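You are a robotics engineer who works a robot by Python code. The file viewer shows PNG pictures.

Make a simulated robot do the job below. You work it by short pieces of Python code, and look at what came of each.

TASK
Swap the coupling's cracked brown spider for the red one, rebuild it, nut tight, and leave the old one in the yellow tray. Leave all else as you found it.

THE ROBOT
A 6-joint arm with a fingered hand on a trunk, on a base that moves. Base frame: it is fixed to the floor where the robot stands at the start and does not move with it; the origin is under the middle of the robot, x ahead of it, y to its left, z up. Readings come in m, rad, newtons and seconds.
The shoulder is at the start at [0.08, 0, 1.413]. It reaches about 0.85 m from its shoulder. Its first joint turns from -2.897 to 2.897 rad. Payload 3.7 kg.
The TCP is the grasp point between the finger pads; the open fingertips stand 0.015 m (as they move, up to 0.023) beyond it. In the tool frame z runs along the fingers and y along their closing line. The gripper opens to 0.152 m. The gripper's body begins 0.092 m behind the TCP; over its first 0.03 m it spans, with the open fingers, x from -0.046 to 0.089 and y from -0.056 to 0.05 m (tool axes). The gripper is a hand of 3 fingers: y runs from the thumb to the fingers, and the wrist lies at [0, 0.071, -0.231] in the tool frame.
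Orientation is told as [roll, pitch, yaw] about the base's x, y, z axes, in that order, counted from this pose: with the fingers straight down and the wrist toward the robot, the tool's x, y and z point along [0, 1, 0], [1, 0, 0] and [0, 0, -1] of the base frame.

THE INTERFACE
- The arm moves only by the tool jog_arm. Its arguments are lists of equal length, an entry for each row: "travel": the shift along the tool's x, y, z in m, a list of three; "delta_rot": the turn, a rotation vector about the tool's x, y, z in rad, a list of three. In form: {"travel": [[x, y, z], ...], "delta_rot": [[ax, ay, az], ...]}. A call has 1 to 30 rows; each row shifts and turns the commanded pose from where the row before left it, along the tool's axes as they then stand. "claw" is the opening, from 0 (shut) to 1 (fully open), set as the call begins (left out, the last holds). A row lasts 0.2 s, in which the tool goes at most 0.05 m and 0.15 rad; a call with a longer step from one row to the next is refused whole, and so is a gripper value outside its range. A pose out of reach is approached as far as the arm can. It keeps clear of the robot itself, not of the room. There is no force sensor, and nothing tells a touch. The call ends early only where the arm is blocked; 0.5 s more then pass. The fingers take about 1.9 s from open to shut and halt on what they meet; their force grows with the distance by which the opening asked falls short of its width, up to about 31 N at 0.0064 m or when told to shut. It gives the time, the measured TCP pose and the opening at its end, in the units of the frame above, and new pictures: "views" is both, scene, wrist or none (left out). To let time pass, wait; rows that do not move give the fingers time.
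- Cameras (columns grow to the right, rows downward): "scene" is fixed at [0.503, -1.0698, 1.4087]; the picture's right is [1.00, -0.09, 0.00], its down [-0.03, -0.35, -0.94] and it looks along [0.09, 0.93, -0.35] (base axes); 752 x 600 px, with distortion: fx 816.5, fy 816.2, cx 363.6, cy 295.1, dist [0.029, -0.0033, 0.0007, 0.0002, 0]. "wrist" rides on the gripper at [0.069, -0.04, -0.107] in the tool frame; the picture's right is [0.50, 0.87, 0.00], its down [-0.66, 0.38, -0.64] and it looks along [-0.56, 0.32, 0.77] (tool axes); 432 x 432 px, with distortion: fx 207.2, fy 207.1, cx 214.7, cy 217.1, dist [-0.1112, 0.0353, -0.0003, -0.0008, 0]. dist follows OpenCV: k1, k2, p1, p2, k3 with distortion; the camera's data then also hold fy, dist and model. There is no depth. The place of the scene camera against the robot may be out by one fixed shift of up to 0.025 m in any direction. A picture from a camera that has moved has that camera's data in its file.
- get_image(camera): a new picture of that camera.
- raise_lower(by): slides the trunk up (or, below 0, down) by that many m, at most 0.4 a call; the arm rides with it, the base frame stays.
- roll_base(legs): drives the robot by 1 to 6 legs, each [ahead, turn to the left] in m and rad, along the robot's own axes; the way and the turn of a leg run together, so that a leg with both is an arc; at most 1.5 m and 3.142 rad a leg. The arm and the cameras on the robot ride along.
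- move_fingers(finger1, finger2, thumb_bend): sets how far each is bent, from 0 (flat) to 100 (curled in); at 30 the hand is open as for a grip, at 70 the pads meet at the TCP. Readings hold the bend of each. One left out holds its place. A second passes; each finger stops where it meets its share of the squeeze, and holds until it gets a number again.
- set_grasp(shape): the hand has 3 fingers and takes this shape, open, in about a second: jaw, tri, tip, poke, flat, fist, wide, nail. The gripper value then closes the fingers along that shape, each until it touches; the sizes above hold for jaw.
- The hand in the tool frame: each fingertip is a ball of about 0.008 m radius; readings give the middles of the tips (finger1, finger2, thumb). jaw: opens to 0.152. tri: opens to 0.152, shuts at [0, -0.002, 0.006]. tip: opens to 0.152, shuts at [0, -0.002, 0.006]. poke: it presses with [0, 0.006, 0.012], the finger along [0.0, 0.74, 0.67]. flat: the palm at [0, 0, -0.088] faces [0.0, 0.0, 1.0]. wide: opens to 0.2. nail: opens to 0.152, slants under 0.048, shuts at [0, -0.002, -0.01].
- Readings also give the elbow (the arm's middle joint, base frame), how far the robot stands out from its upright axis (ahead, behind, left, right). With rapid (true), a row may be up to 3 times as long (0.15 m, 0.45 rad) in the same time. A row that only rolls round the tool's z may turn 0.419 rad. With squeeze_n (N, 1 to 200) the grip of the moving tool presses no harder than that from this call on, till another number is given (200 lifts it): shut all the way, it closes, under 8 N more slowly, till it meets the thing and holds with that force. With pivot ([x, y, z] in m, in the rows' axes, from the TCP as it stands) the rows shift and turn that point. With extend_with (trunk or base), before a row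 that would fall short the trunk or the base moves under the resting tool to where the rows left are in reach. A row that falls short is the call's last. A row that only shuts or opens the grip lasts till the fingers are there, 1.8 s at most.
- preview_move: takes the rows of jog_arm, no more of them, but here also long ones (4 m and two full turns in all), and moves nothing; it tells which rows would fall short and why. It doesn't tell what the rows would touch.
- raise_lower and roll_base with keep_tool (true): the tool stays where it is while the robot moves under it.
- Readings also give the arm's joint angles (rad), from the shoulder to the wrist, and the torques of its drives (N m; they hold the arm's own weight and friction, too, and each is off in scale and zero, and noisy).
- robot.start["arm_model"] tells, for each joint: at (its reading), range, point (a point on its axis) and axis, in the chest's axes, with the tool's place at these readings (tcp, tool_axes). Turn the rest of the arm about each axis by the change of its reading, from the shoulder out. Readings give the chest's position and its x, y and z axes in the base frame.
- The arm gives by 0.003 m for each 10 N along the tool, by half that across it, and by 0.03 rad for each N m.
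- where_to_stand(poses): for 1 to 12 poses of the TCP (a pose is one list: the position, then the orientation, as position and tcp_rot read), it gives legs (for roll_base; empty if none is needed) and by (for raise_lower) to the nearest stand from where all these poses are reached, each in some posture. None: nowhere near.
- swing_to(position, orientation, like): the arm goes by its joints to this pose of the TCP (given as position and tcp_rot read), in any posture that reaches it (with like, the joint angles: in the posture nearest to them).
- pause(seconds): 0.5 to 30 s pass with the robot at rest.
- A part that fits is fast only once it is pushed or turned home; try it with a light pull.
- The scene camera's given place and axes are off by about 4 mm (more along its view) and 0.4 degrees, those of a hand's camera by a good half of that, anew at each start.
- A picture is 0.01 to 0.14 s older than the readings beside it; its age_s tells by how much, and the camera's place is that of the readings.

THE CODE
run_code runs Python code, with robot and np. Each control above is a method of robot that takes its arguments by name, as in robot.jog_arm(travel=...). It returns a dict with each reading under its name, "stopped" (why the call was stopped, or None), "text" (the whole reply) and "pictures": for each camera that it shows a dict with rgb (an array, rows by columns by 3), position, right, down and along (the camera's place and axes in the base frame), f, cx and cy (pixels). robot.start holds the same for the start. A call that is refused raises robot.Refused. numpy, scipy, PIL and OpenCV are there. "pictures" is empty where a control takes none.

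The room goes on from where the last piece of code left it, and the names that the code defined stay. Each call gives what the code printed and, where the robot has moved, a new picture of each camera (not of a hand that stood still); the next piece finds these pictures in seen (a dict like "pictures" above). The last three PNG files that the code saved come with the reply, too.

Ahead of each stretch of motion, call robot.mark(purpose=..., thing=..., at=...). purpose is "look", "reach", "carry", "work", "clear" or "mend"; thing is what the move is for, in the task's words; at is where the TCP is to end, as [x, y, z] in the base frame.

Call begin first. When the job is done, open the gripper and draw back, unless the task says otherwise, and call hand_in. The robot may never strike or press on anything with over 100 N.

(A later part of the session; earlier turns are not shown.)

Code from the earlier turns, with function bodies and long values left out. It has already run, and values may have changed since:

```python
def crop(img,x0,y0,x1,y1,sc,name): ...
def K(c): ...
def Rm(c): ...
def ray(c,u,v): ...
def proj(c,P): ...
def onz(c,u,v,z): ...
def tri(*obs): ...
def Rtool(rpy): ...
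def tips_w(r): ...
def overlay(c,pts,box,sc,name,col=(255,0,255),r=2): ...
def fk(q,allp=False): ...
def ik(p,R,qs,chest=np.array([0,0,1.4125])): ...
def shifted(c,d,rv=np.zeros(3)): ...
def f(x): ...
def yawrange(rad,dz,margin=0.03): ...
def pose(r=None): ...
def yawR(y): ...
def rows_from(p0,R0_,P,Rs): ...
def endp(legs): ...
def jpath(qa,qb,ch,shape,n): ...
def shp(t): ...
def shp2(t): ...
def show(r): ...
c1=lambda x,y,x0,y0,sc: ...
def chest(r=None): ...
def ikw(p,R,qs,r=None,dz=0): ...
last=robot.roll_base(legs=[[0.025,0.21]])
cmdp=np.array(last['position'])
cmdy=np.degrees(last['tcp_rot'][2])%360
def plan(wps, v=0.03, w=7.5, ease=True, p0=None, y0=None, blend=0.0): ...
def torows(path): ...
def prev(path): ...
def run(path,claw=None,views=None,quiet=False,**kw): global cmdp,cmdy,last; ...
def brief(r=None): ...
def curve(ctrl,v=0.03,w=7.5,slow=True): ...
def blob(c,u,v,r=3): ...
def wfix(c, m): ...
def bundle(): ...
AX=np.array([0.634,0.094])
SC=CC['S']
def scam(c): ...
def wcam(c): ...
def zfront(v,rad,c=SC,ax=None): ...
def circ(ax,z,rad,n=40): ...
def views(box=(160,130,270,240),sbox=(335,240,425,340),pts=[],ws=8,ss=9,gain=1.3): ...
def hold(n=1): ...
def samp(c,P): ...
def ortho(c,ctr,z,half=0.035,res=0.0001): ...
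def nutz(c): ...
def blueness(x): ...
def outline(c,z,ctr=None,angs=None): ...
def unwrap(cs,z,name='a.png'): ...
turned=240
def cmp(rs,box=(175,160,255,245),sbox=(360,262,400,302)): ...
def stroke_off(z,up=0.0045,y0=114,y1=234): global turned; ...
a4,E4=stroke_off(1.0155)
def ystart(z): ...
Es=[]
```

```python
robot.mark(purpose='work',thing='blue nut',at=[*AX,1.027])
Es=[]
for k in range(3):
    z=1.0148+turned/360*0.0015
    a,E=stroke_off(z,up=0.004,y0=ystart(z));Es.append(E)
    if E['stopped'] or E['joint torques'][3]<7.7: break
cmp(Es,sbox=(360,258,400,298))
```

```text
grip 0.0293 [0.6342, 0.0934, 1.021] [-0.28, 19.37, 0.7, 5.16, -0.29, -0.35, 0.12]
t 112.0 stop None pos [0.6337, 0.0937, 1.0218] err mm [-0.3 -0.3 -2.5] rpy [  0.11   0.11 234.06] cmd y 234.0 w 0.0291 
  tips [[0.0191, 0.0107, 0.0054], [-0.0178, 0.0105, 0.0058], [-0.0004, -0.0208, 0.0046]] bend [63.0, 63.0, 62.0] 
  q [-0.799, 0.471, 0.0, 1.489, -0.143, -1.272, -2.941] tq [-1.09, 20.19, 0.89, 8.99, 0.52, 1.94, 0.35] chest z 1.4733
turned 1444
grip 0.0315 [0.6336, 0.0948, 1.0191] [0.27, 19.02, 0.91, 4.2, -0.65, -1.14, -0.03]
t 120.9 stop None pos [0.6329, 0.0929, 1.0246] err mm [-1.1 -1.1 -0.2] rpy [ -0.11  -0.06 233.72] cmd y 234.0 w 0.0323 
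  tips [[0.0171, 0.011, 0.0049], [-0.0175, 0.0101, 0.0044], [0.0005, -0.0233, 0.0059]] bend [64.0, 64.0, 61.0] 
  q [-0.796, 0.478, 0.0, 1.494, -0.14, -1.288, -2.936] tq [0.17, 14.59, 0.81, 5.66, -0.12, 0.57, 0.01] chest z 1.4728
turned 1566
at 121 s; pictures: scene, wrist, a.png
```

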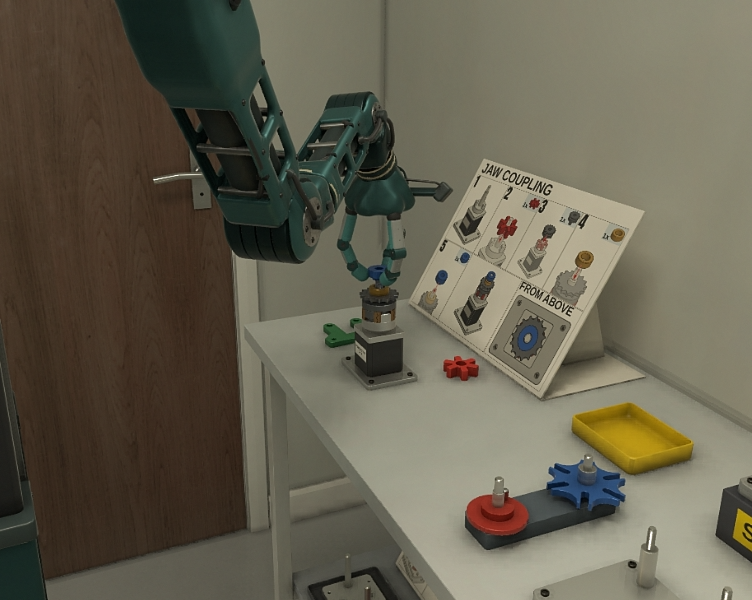

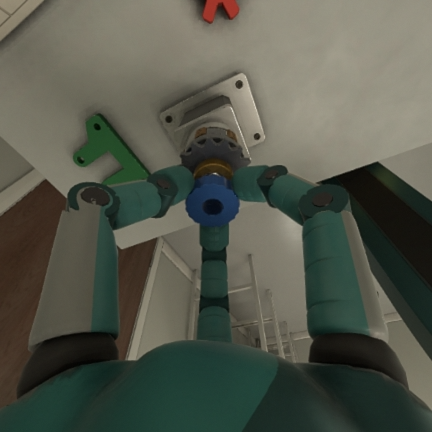

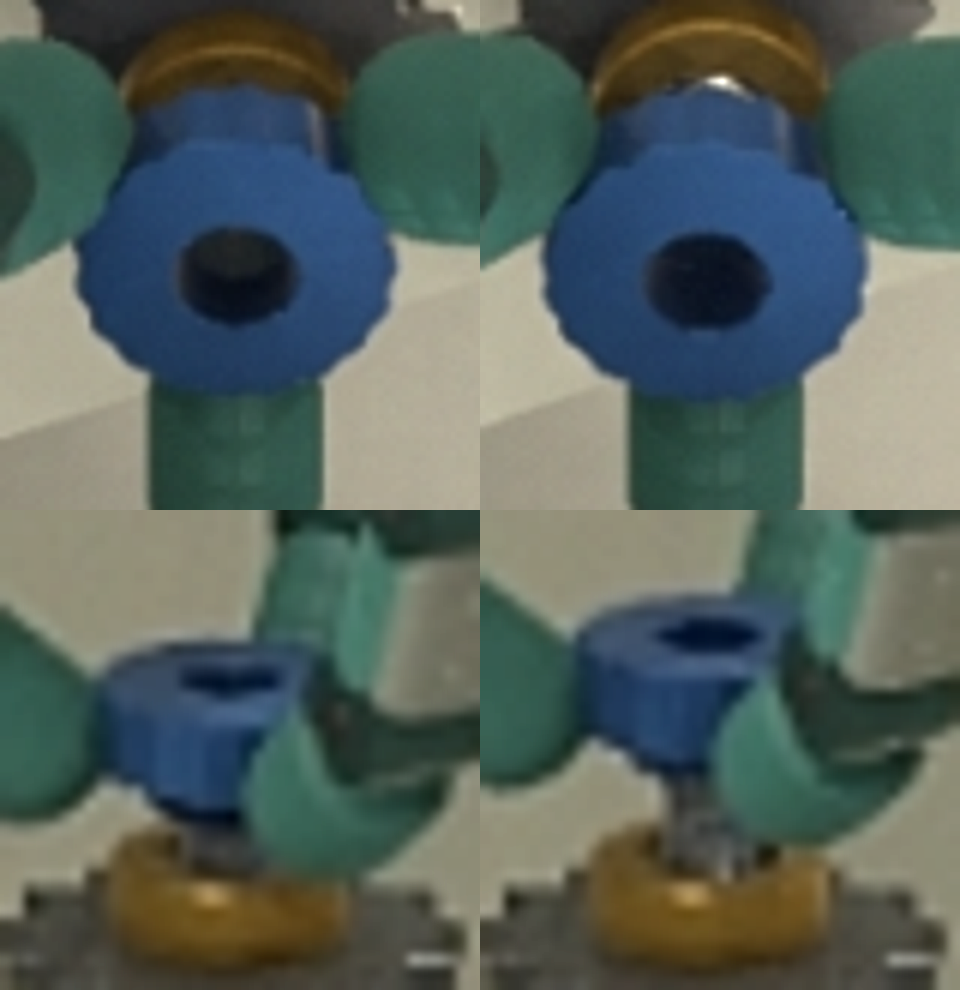

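```python
zt=1.0283
Wn,Sn=views(box=(160,140,270,250),pts=np.r_[circ(AX,zt,.0168),circ(AX,zt,.0066,16),circ(AX,1.001,.015,30)])
NUT=np.array([0.72,-0.145]);SPC=np.array([0.77,-0.07]);HUB=np.array([0.675,-0.06])
def chain(segs):
    # segs: list of (control points, v); consecutive Bezier pieces
    global cmdp,cmdy
    sp,sy=cmdp.copy(),cmdy;out=[]
    for sg in segs:
        ctrl,v=sg[0],sg[1]
        pth=curve(ctrl,v=v,slow=(len(sg)>2 and sg[2]));out.append(pth);cmdp,cmdy=pth[-1][:3].copy(),pth[-1][3]
    cmdp,cmdy=sp,sy
    return np.vstack(out)
path=chain([([(*AX,1.04,234)],0.008),([(*AX,1.08,228),(0.72,-0.145,1.04,195),(*NUT,0.895,190)],0.035,True)])
print(len(path),prev(path))
q=np.array(last['joint angles'])
for a in path[::2]:
    q,e=ikw(a[:3],yawR(a[3]),q);print(a,q.round(2))
```

```text
13 every row is in reach
[  0.634    0.094    1.0324 234.    ] [-0.8   0.49  0.    1.51 -0.14 -1.31 -2.94]
[  0.6388   0.0805   1.0522 229.8891] [-0.79  0.48  0.    1.6  -0.17 -1.4  -2.9 ]
[  0.6616   0.0173   1.0497 218.5859] [-0.7   0.37  0.    1.78 -0.24 -1.49 -2.82]
[  0.6834  -0.0433   1.0293 208.7603] [-0.59  0.25  0.    1.88 -0.28 -1.48 -2.77]
[  0.7029  -0.0976   0.9942 199.8712] [-0.48  0.14  0.    1.89 -0.31 -1.4  -2.7 ]
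[  0.7168  -0.1362   0.9411 192.7723] [-0.39  0.07  0.    1.77 -0.35 -1.23 -2.61]
[  0.72   -0.145   0.895 190.   ] [-0.37  0.06  0.    1.61 -0.39 -1.08 -2.51]
at 121 s; pictures: scene, wrist, v.png
```

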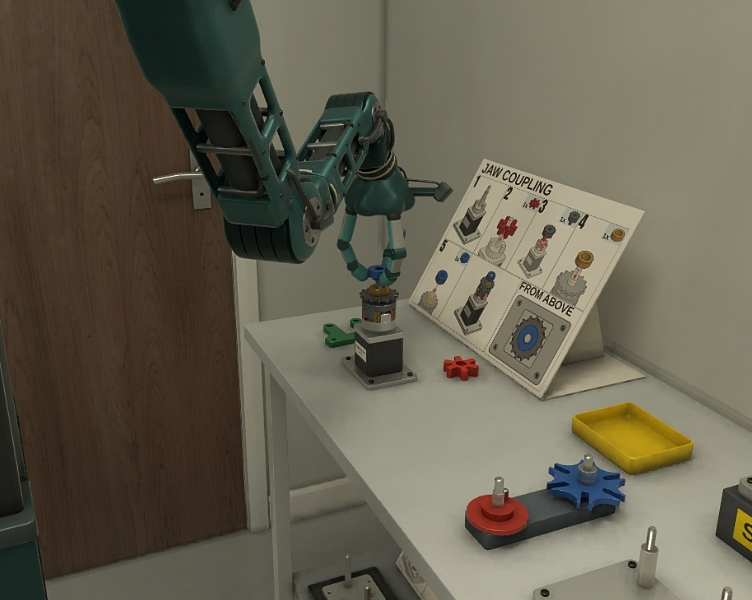

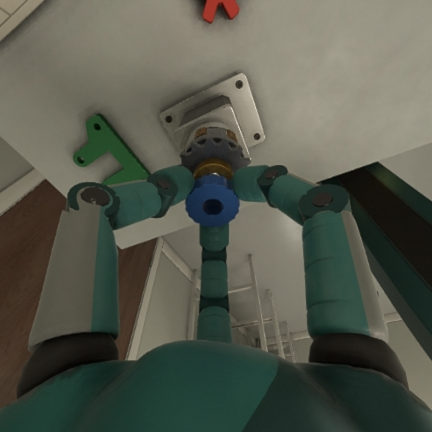

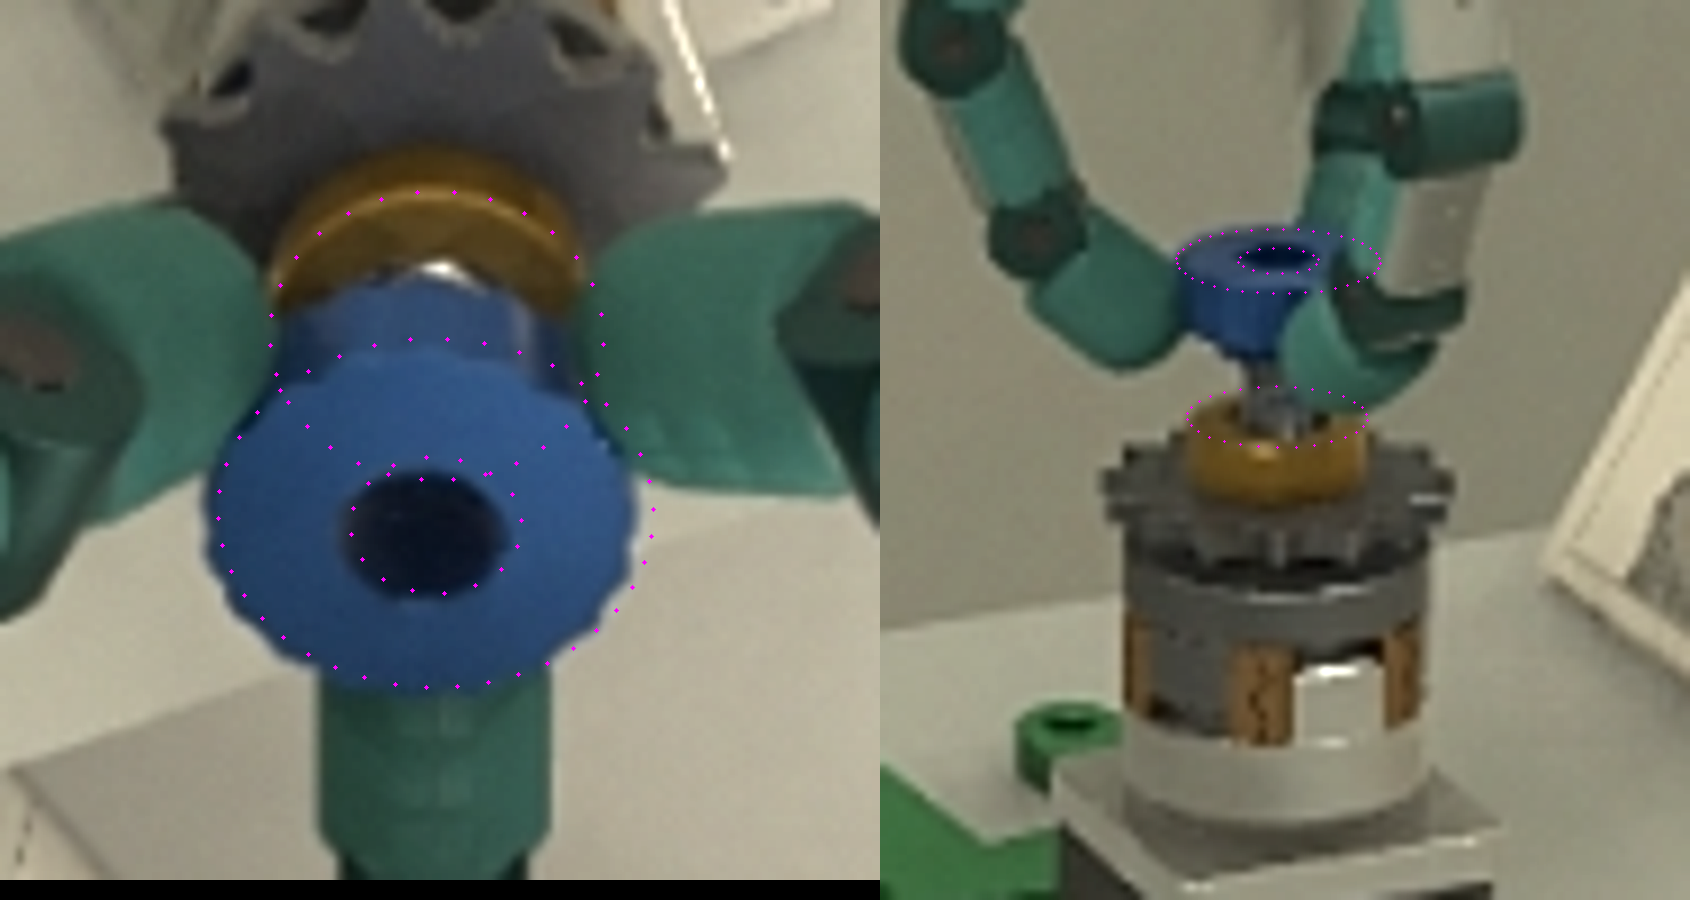

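```python
REFn=(Wn,Sn,last)
path=chain([([(*AX,1.04,234)],0.008),([(*AX,1.085,228),(*NUT,1.06,195),(*NUT,0.895,190)],0.035),([(*NUT,0.881,190)],0.008)])
robot.mark(purpose='carry',thing='blue nut',at=[*NUT,0.875])
run(path,views='both')
def sbox(P,h=45):
    u,v=proj(SC,P)[0];return (int(u-h),int(v-h-10),int(u+h),int(v+h))
ZT=0.8605
_=views(box=(160,140,270,250),sbox=sbox([*NUT,0.88]),pts=np.r_[circ(NUT,ZT,.011,20),circ(NUT,cmdp[2]+0.0037,.0168)])
```

```text
t 124.2 stop None pos [0.7177, -0.1468, 0.8806] err mm [-2.3 -1.8 -0.4] rpy [ -0.17   0.11 189.95] cmd y 190.0 w 0.0319 
  tips [[0.0171, 0.011, 0.0049], [-0.0175, 0.0101, 0.0044], [0.0005, -0.0233, 0.0059]] bend [64.0, 64.0, 61.0] 
  q [-0.368, 0.051, 0.0, 1.566, -0.4, -1.028, -2.487] tq [-0.35, 8.18, 0.59, 5.82, -0.39, 0.28, 0.11] chest z 1.4728
at 124 s; pictures: scene, wrist, v.png
```

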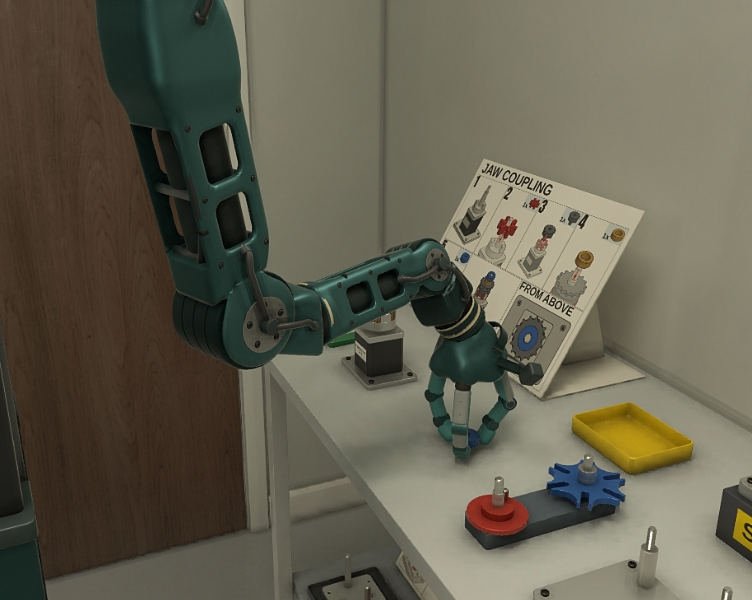

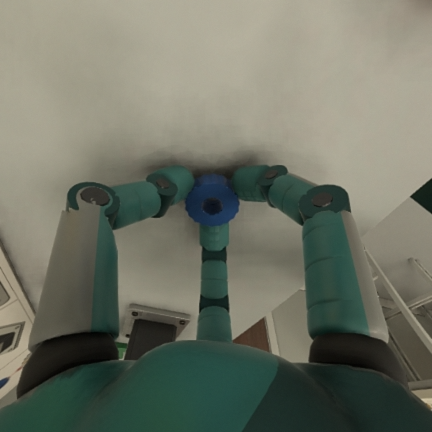

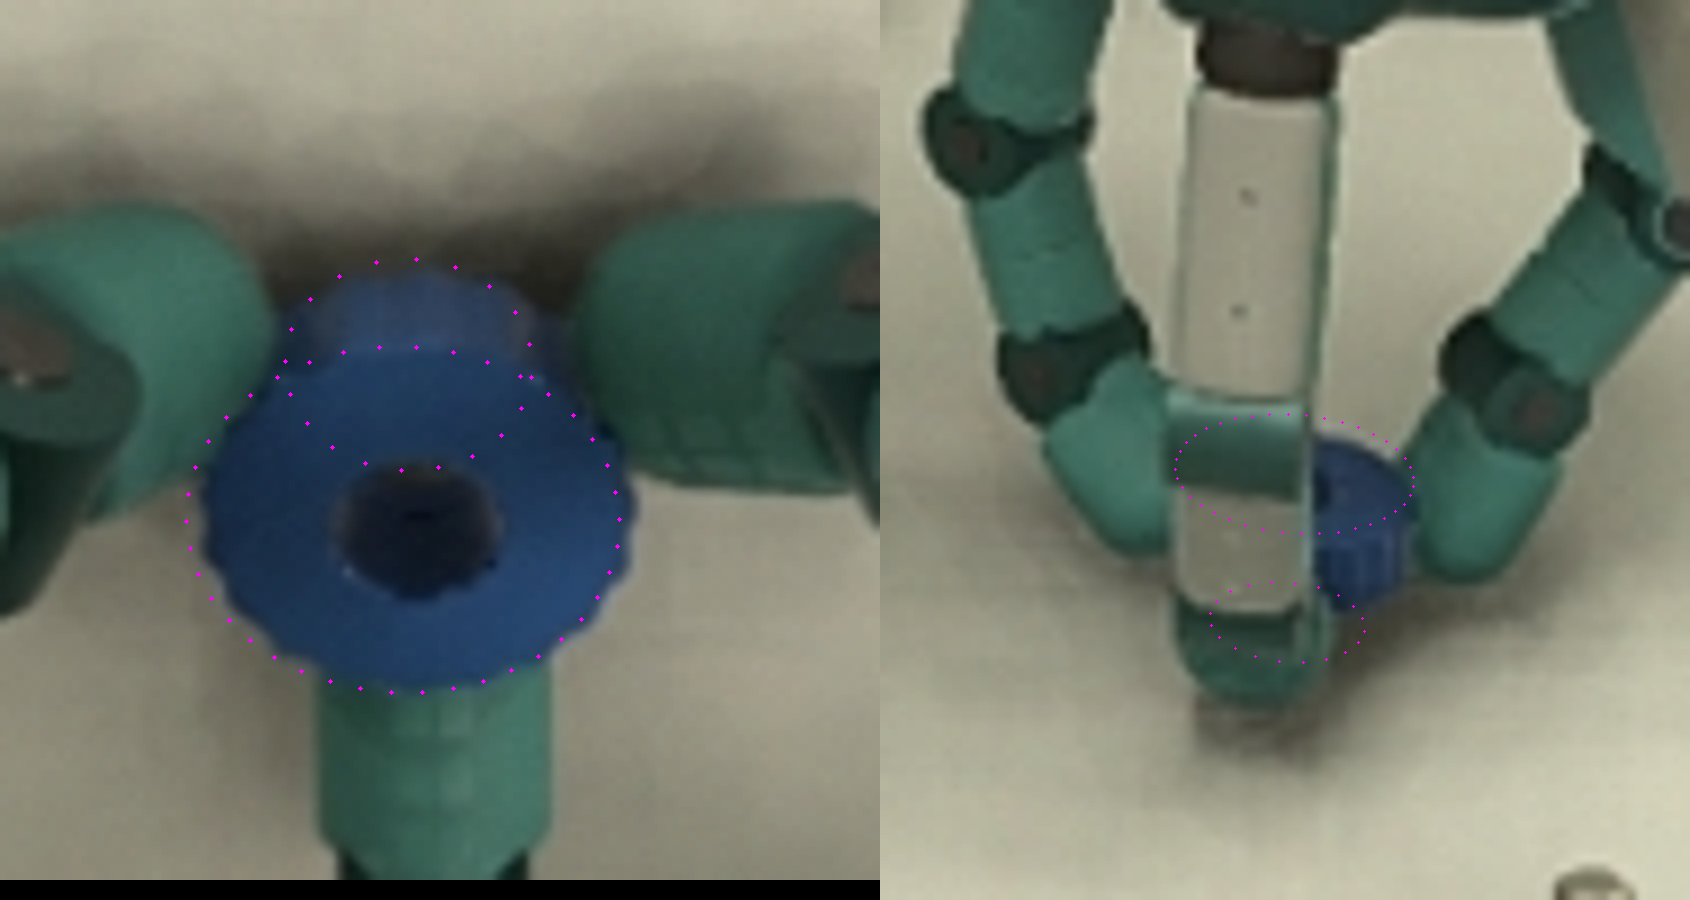

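```python
run(plan([(*NUT,0.8745,190)],v=0.003))
```

```text
t 125.3 stop None pos [0.718, -0.1465, 0.8744] err mm [-2.  -1.5 -0.1] rpy [ -0.17   0.11 189.89] cmd y 190.0 w 0.0316 
  tips [[0.0171, 0.011, 0.0049], [-0.0175, 0.0101, 0.0044], [0.0005, -0.0233, 0.0059]] bend [64.0, 64.0, 61.0] 
  q [-0.368, 0.054, 0.0, 1.539, -0.407, -1.007, -2.477] tq [-0.41, 8.64, 0.92, 4.6, -0.29, 0.34, 0.17] chest z 1.4729
at 125 s; pictures: scene, wrist
```

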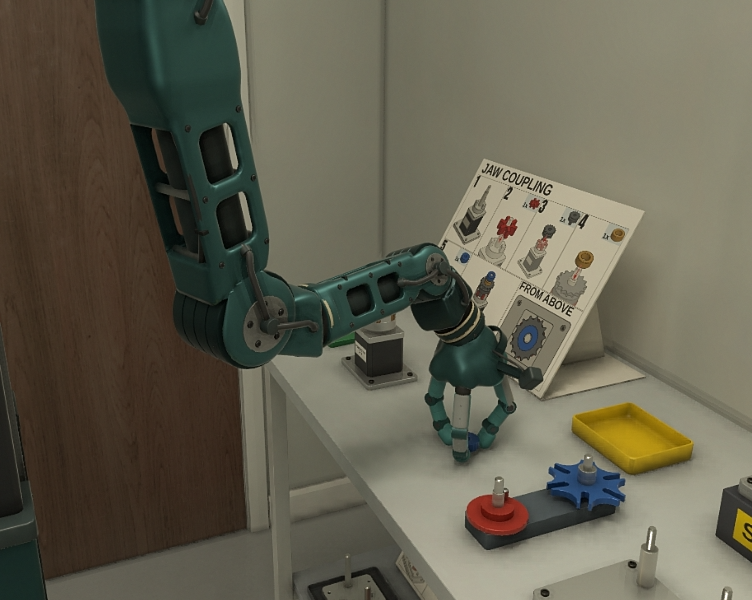

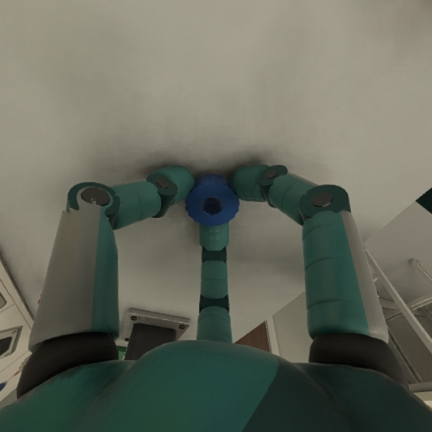

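```python
run(plan([(*NUT,0.8725,190)],v=0.003))
_=views(box=(160,140,270,250),sbox=sbox([*NUT,0.88]))
```

```text
t 126.0 stop None pos [0.7183, -0.1464, 0.874] err mm [-1.7 -1.4  1.5] rpy [ -0.17   0.29 190.12] cmd y 190.0 w 0.0322 
  tips [[0.0171, 0.011, 0.0049], [-0.0175, 0.0101, 0.0044], [0.0005, -0.0233, 0.0059]] bend [64.0, 64.0, 61.0] 
  q [-0.368, 0.056, 0.0, 1.534, -0.408, -1.004, -2.475] tq [0.14, 7.46, 0.74, 3.73, -0.08, 0.19, 0.13] chest z 1.4731
at 126 s; pictures: scene, wrist, v.png
```

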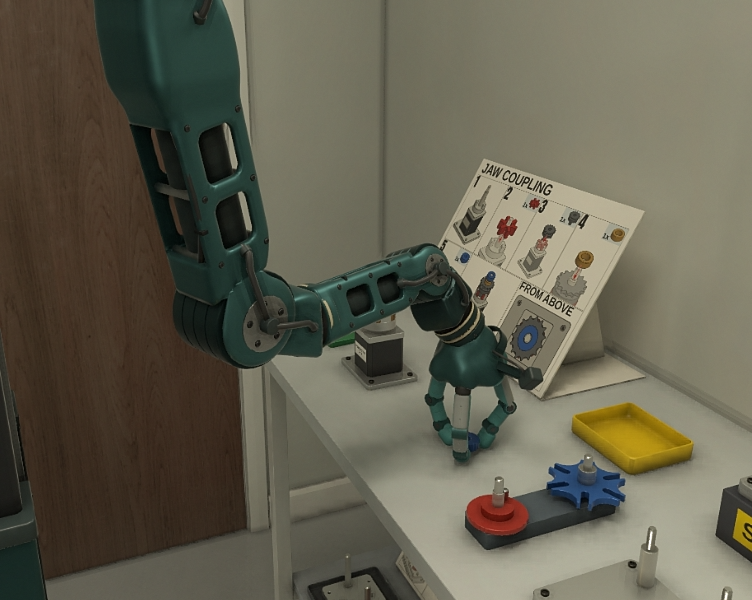

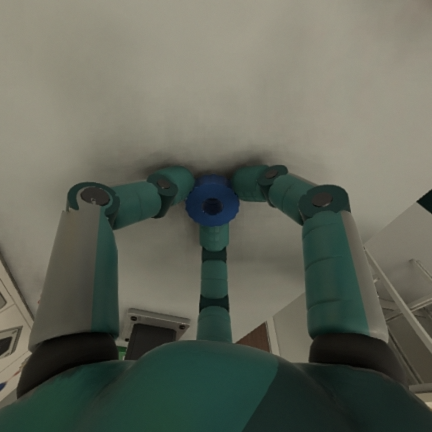

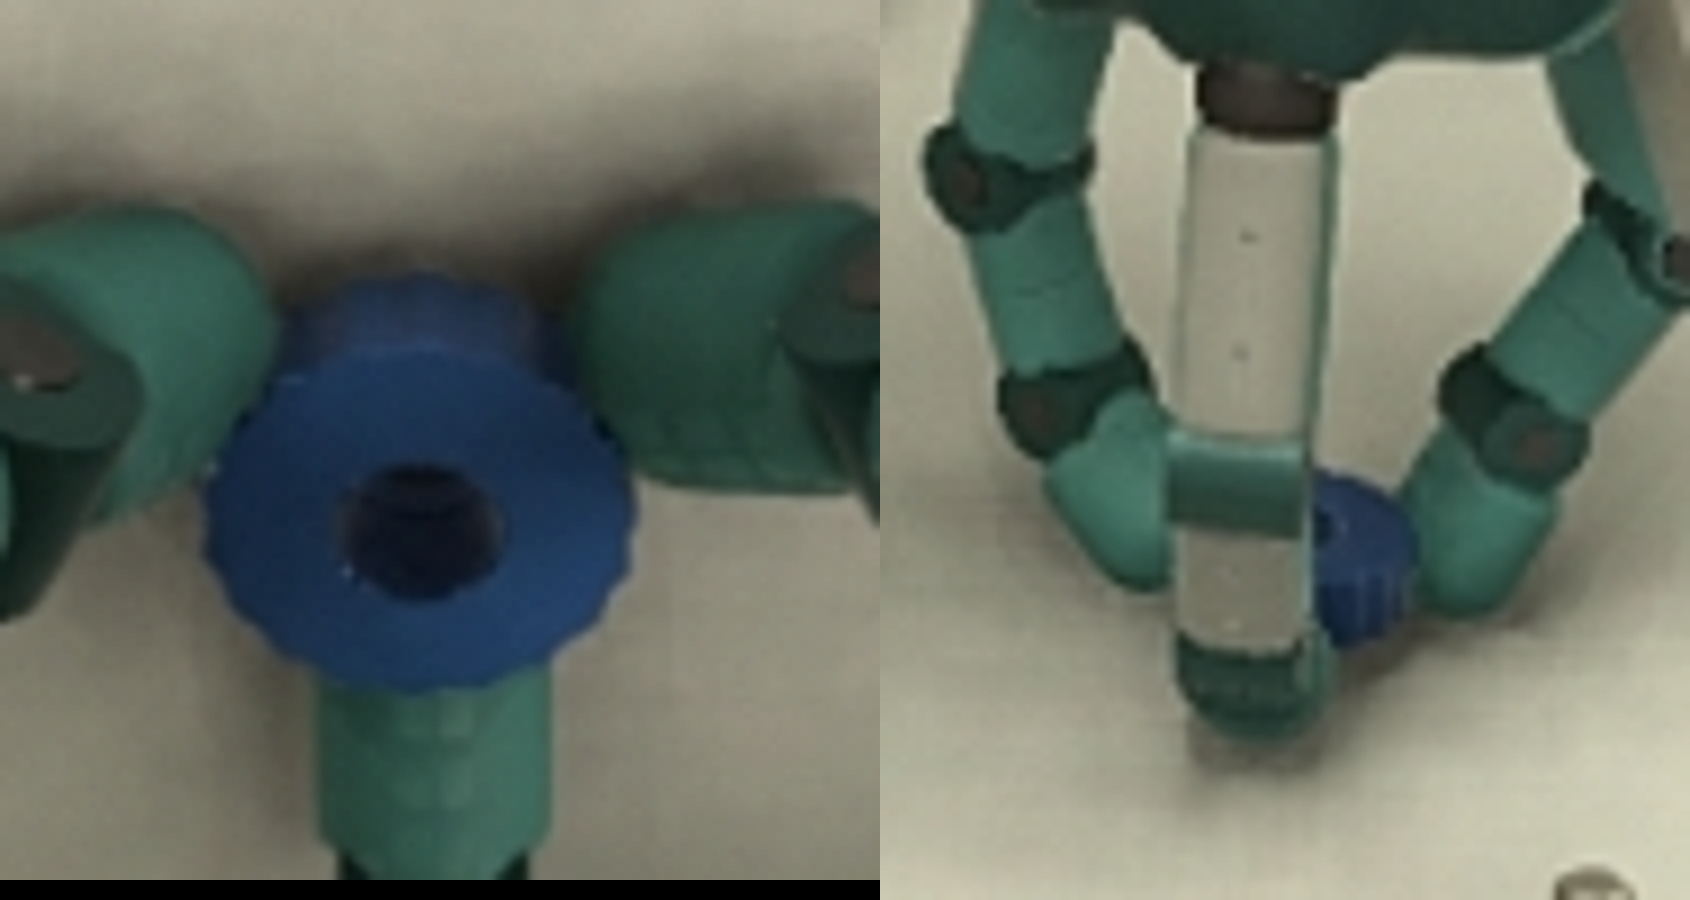

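```python
robot.mark(purpose='clear',thing='blue nut',at=[*NUT,0.90])
run(plan([(*NUT,0.8742,190)]).tolist() and np.r_[plan([(*NUT,0.8742,190)]),plan([(*NUT,0.8742,190)]),plan([(*NUT,0.8742,190)])],claw=0.30,views='both')
Rn0=last
robot.mark(purpose='reach',thing='brass spacer',at=[*AX,1.005])
path=chain([([(*NUT,0.895,190)],0.012),([(*NUT,1.07,185),(0.65,0.05,1.10,172),(*AX,1.07,169),(*AX,1.03,169)],0.035,True)])
print(path)
print(prev(path))
crop(Rn0['pictures']['wrist']['rgb'],160,140,270,250,8,'a.png')
```

```text
t 127.1 stop None pos [0.7185, -0.1461, 0.8745] err mm [-1.5 -1.1  0.3] rpy [ -0.23   0.17 190.12] cmd y 190.0 w 0.0492 
  tips [[0.0259, 0.0154, 0.0047], [-0.0254, 0.0151, 0.0052], [0.0002, -0.0321, 0.0042]] bend [59.0, 59.0, 57.0] 
  q [-0.368, 0.056, 0.0, 1.538, -0.405, -1.005, -2.477] tq [0.11, 7.16, 0.72, 4.38, -0.22, 0.05, 0.06] chest z 1.473
[[  0.72    -0.145    0.8846 190.    ]
 [  0.72    -0.145    0.895  190.    ]
 [  0.7196  -0.144    0.9153 189.3564]
 [  0.7173  -0.1374   0.9484 187.9979]
 [  0.7126  -0.1244   0.9793 186.2972]
 [  0.7058  -0.1055   1.0065 184.3195]
 [  0.6973  -0.0819   1.0292 182.1556]
 [  0.6876  -0.0549   1.0471 179.8868]
 [  0.6771  -0.0255   1.0602 177.5706]
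 [  0.6659   0.0054   1.0683 175.2455]
 [  0.6545   0.0372   1.0707 172.9463]
 [  0.6432   0.0684   1.0648 170.752 ]
 [  0.6348   0.0918   1.0433 169.1515]
 [  0.634    0.094    1.03   169.    ]]
every row is in reach
at 127 s; pictures: scene, wrist, a.png
```

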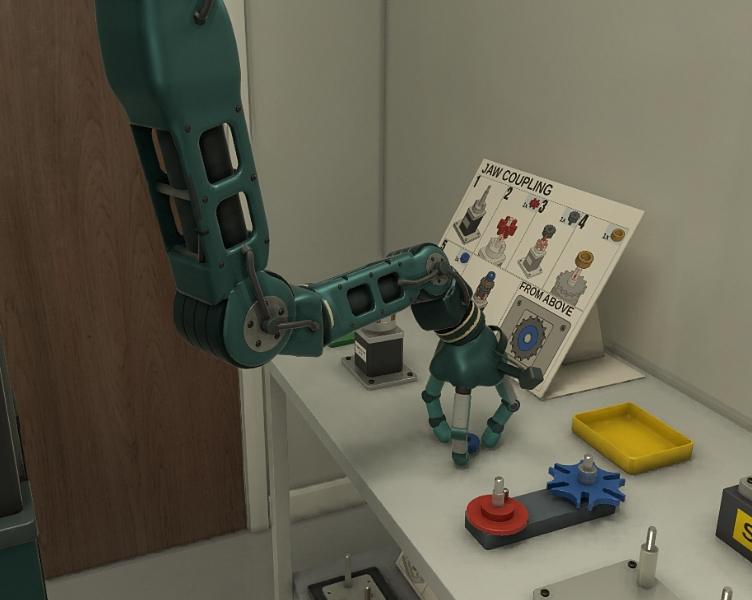

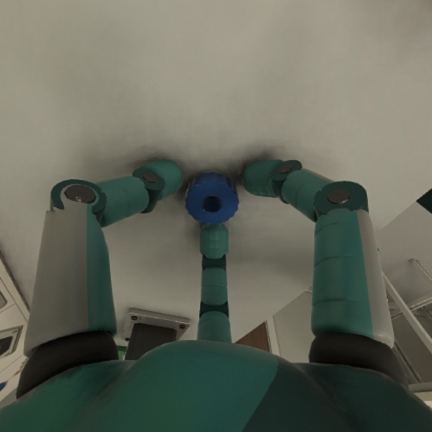

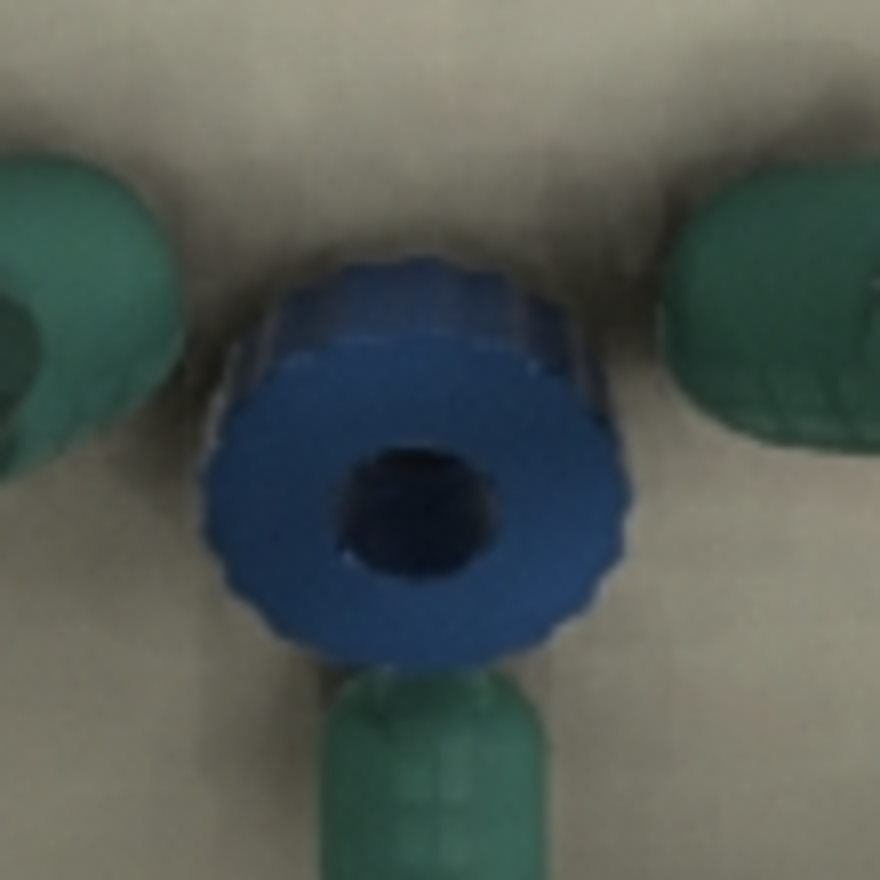

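```python
path=chain([([(*NUT,0.895,190)],0.012),([(*NUT,1.06,185),(0.65,0.05,1.085,172),(*AX,1.06,169),(*AX,1.025,169)],0.035),([(*AX,1.0065,169)],0.007)])
run(path,views='both')
W8,_=views(box=(160,140,270,250),pts=np.r_[circ(AX,1.0005,.015),circ(AX,1.0165,.0055,16)])
```

```text
t 130.7 stop None pos [0.6322, 0.0926, 1.0057] err mm [-1.8 -1.4 -0.8] rpy [ -0.23  -0.06 168.79] cmd y 169.0 w 0.0456 
  tips [[0.0272, 0.0152, 0.0055], [-0.0268, 0.0161, 0.0064], [-0.0001, -0.0308, 0.0053]] bend [58.0, 58.0, 58.0] 
  q [-0.906, 0.649, 0.0, 1.108, -0.695, -1.639, -1.775] tq [0.07, 15.31, 0.78, 5.22, -0.64, 0.04, 0.15] chest z 1.4724
at 131 s; pictures: scene, wrist, v.png
```

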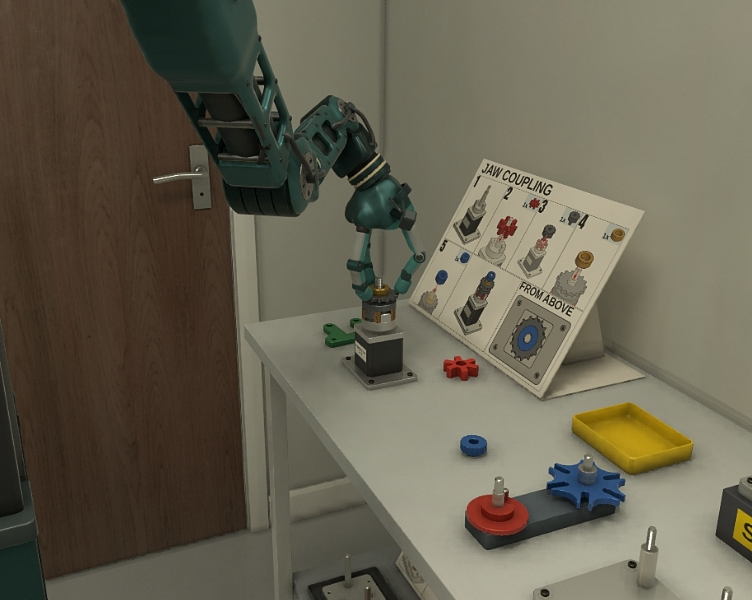

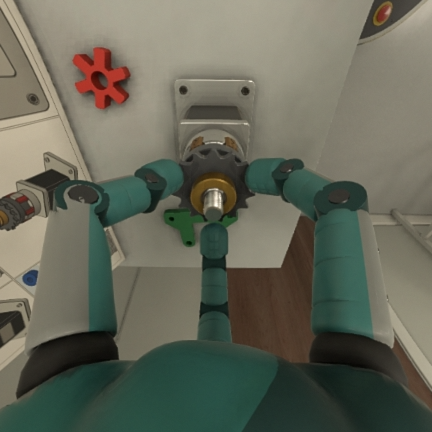

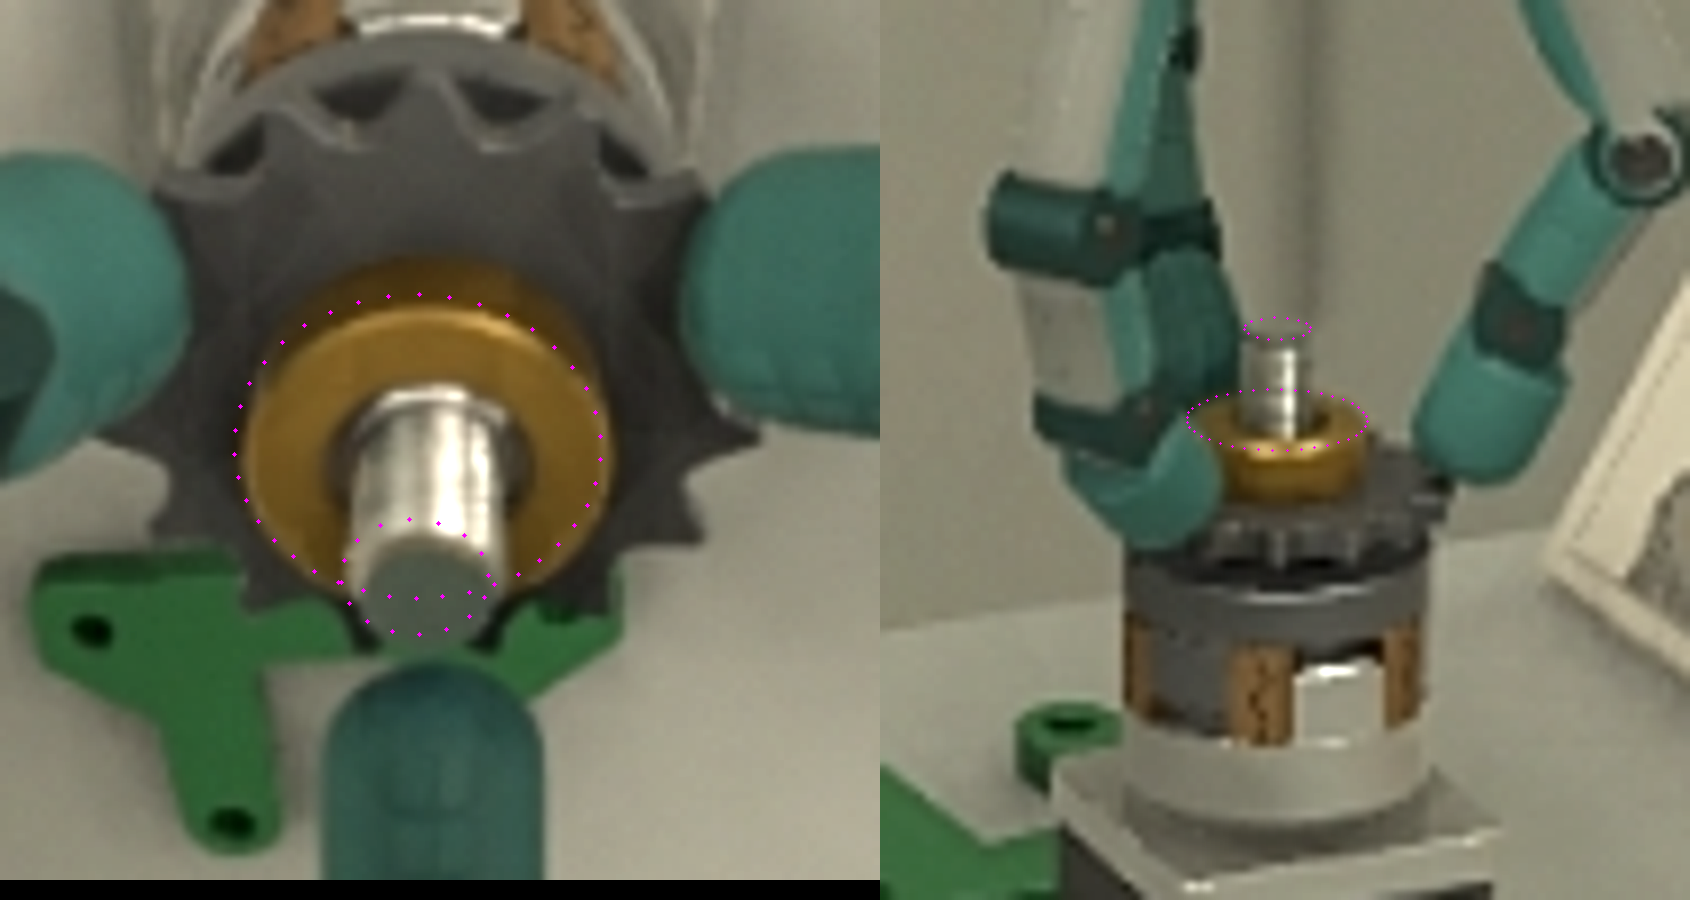

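```python
run(np.r_[plan([(*AX,1.0055,169)])],claw=0.27,quiet=True)
run(hold(),claw=0,squeeze_n=15)
W9,_=views(box=(160,140,270,250))
```

```text
t 133.6 stop None pos [0.6329, 0.0924, 1.0057] err mm [-1.1 -1.6  0.2] rpy [ -0.29  -0.06 168.62] cmd y 169.0 w 0.0302 
  tips [[0.0174, 0.0098, 0.0046], [-0.0183, 0.0099, 0.0047], [0.0008, -0.0205, 0.0048]] bend [65.0, 64.0, 62.0] 
  q [-0.906, 0.648, 0.0, 1.108, -0.695, -1.637, -1.773] tq [-0.74, 14.7, 1.04, 4.37, -0.13, -0.27, 0.02] chest z 1.4727
at 134 s; pictures: scene, wrist, v.png
```

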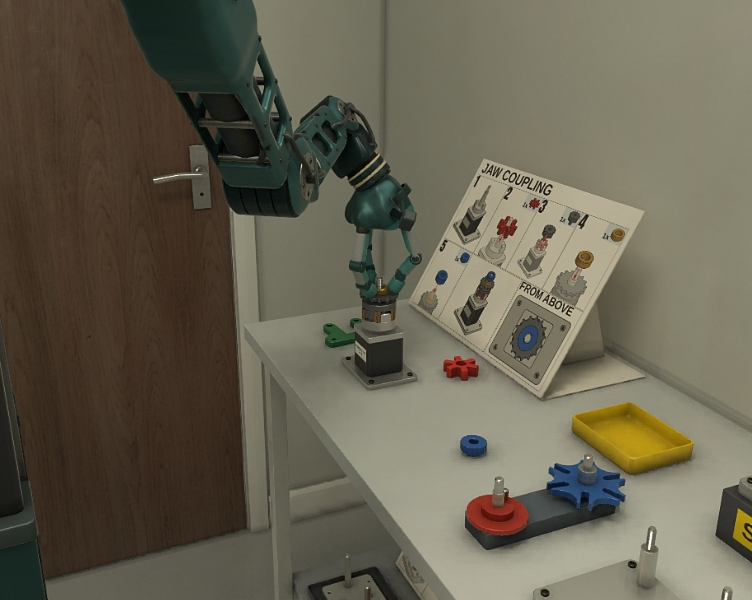

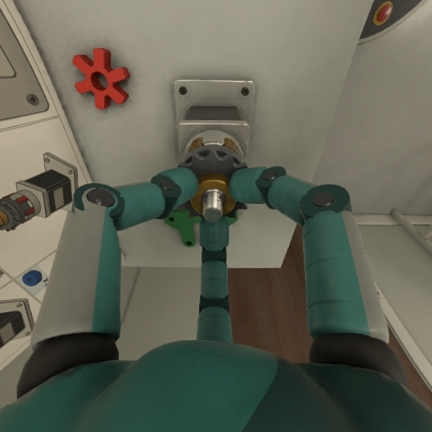

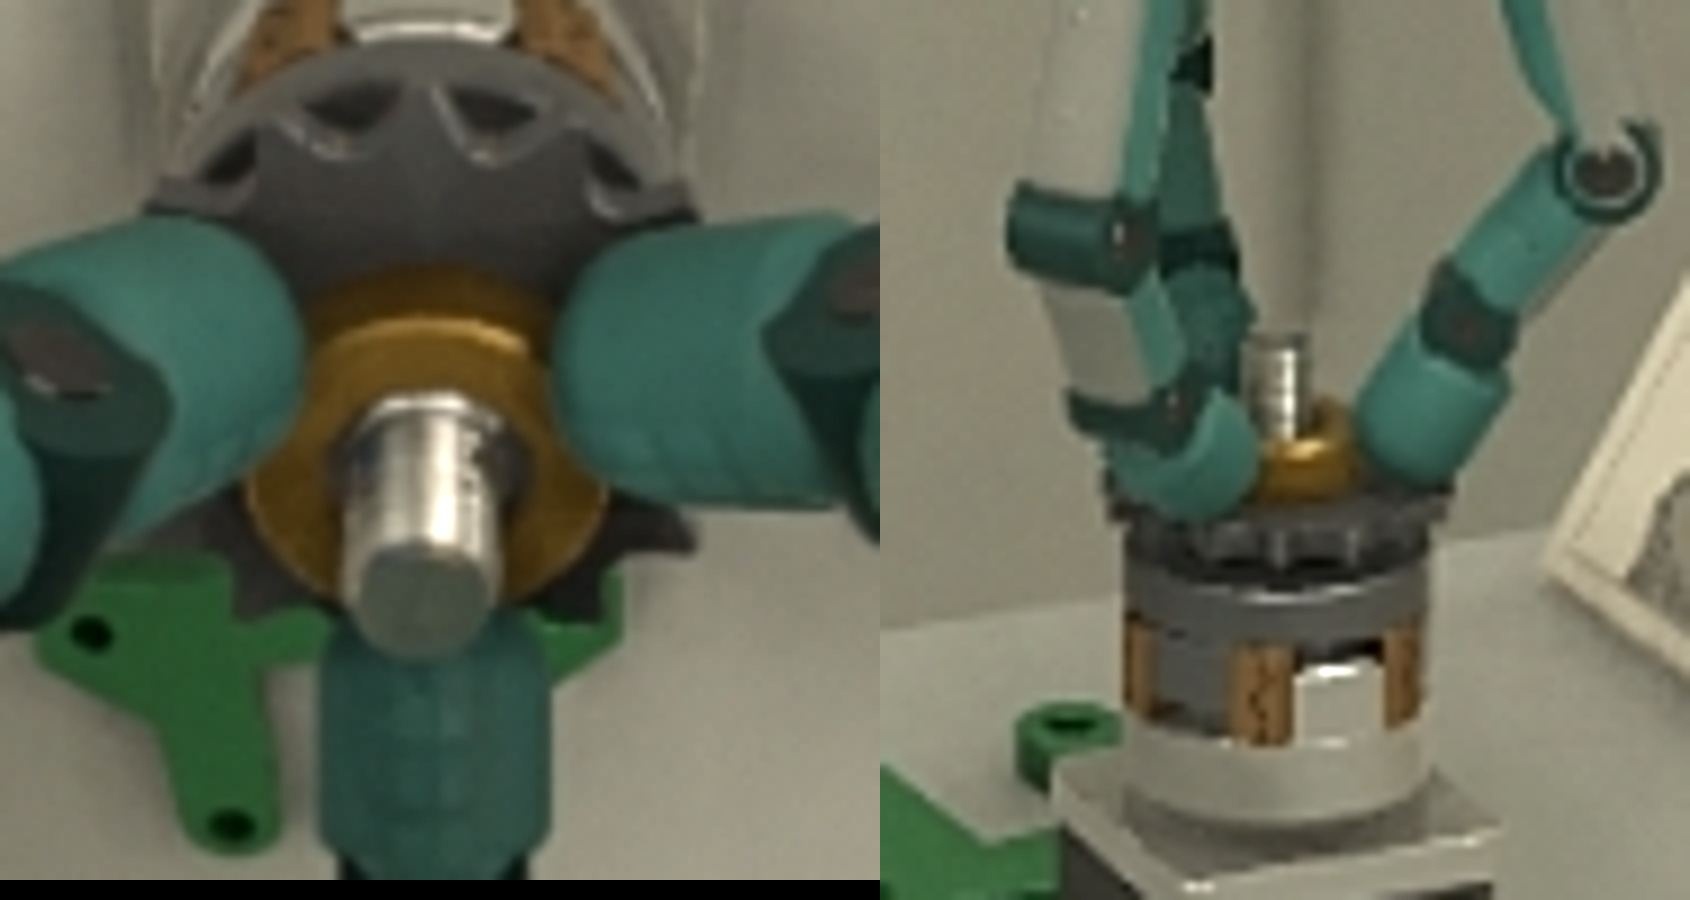

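```python
robot.mark(purpose='carry',thing='brass spacer',at=[*SPC,0.876])
run(plan([(*AX,1.028,169)],v=0.007))
W10,S10=views(box=(160,140,270,250));REFs=(W10,S10,last)
```

```text
t 134.9 stop None pos [0.6323, 0.093, 1.0276] err mm [-1.7 -1.  -0.4] rpy [ -0.23  -0.06 168.62] cmd y 169.0 w 0.0269 
  tips [[0.0145, 0.0081, 0.0037], [-0.0143, 0.0076, 0.0034], [-0.0002, -0.0159, 0.0035]] bend [67.0, 67.0, 64.0] 
  q [-0.908, 0.654, 0.0, 1.18, -0.7, -1.696, -1.824] tq [-0.08, 16.49, 0.67, 5.04, -0.67, -0.01, 0.09] chest z 1.4725
at 135 s; pictures: scene, wrist, v.png
```

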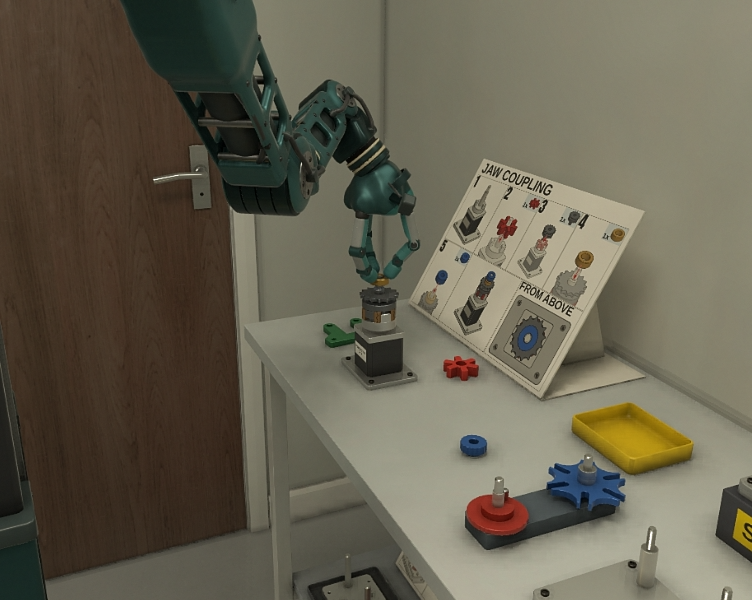

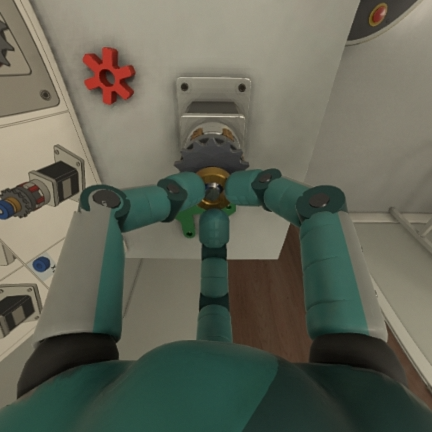

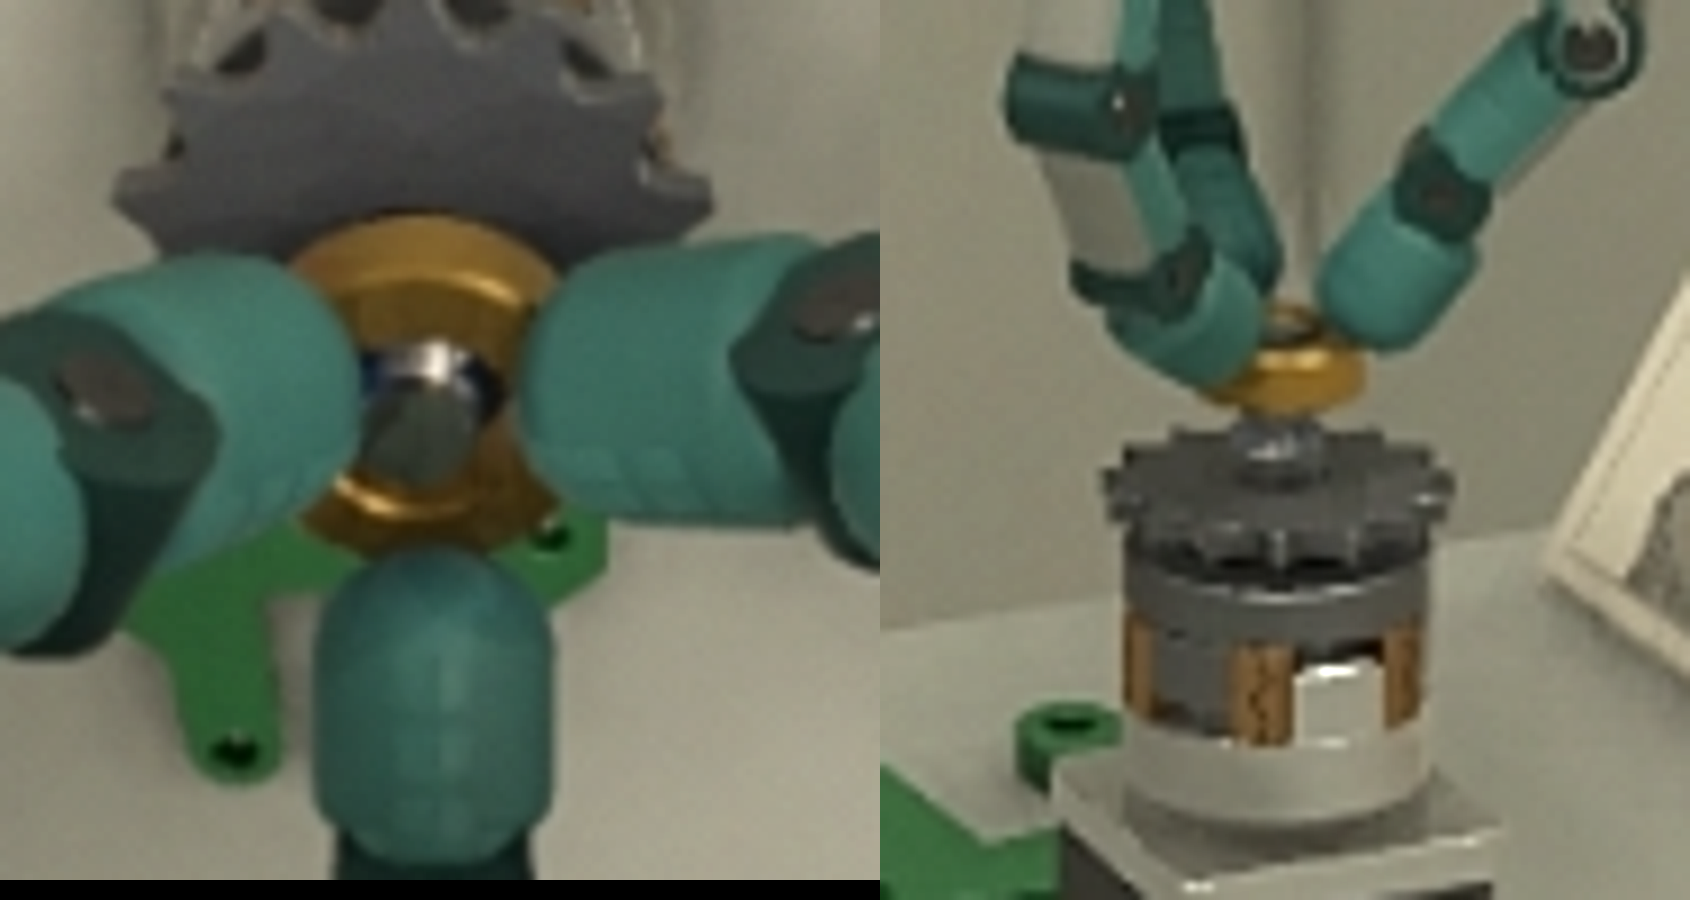

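```python
robot.mark(purpose='mend',thing='brass spacer',at=[*AX,1.014])
run(plan([(*AX,1.0145,169)],v=0.005))
_=views(box=(160,140,270,250))
```

```text
t 136.0 stop None pos [0.6317, 0.093, 1.015] err mm [-2.3 -1.   0.5] rpy [ -0.4   -0.06 168.85] cmd y 169.0 w 0.0269 
  tips [[0.0145, 0.0081, 0.0037], [-0.0143, 0.0076, 0.0034], [-0.0002, -0.0159, 0.0035]] bend [67.0, 67.0, 64.0] 
  q [-0.908, 0.648, 0.0, 1.143, -0.696, -1.662, -1.794] tq [0.71, 14.35, 0.79, 4.8, -0.72, -0.61, -0.16] chest z 1.4725
at 136 s; pictures: scene, wrist, v.png
```

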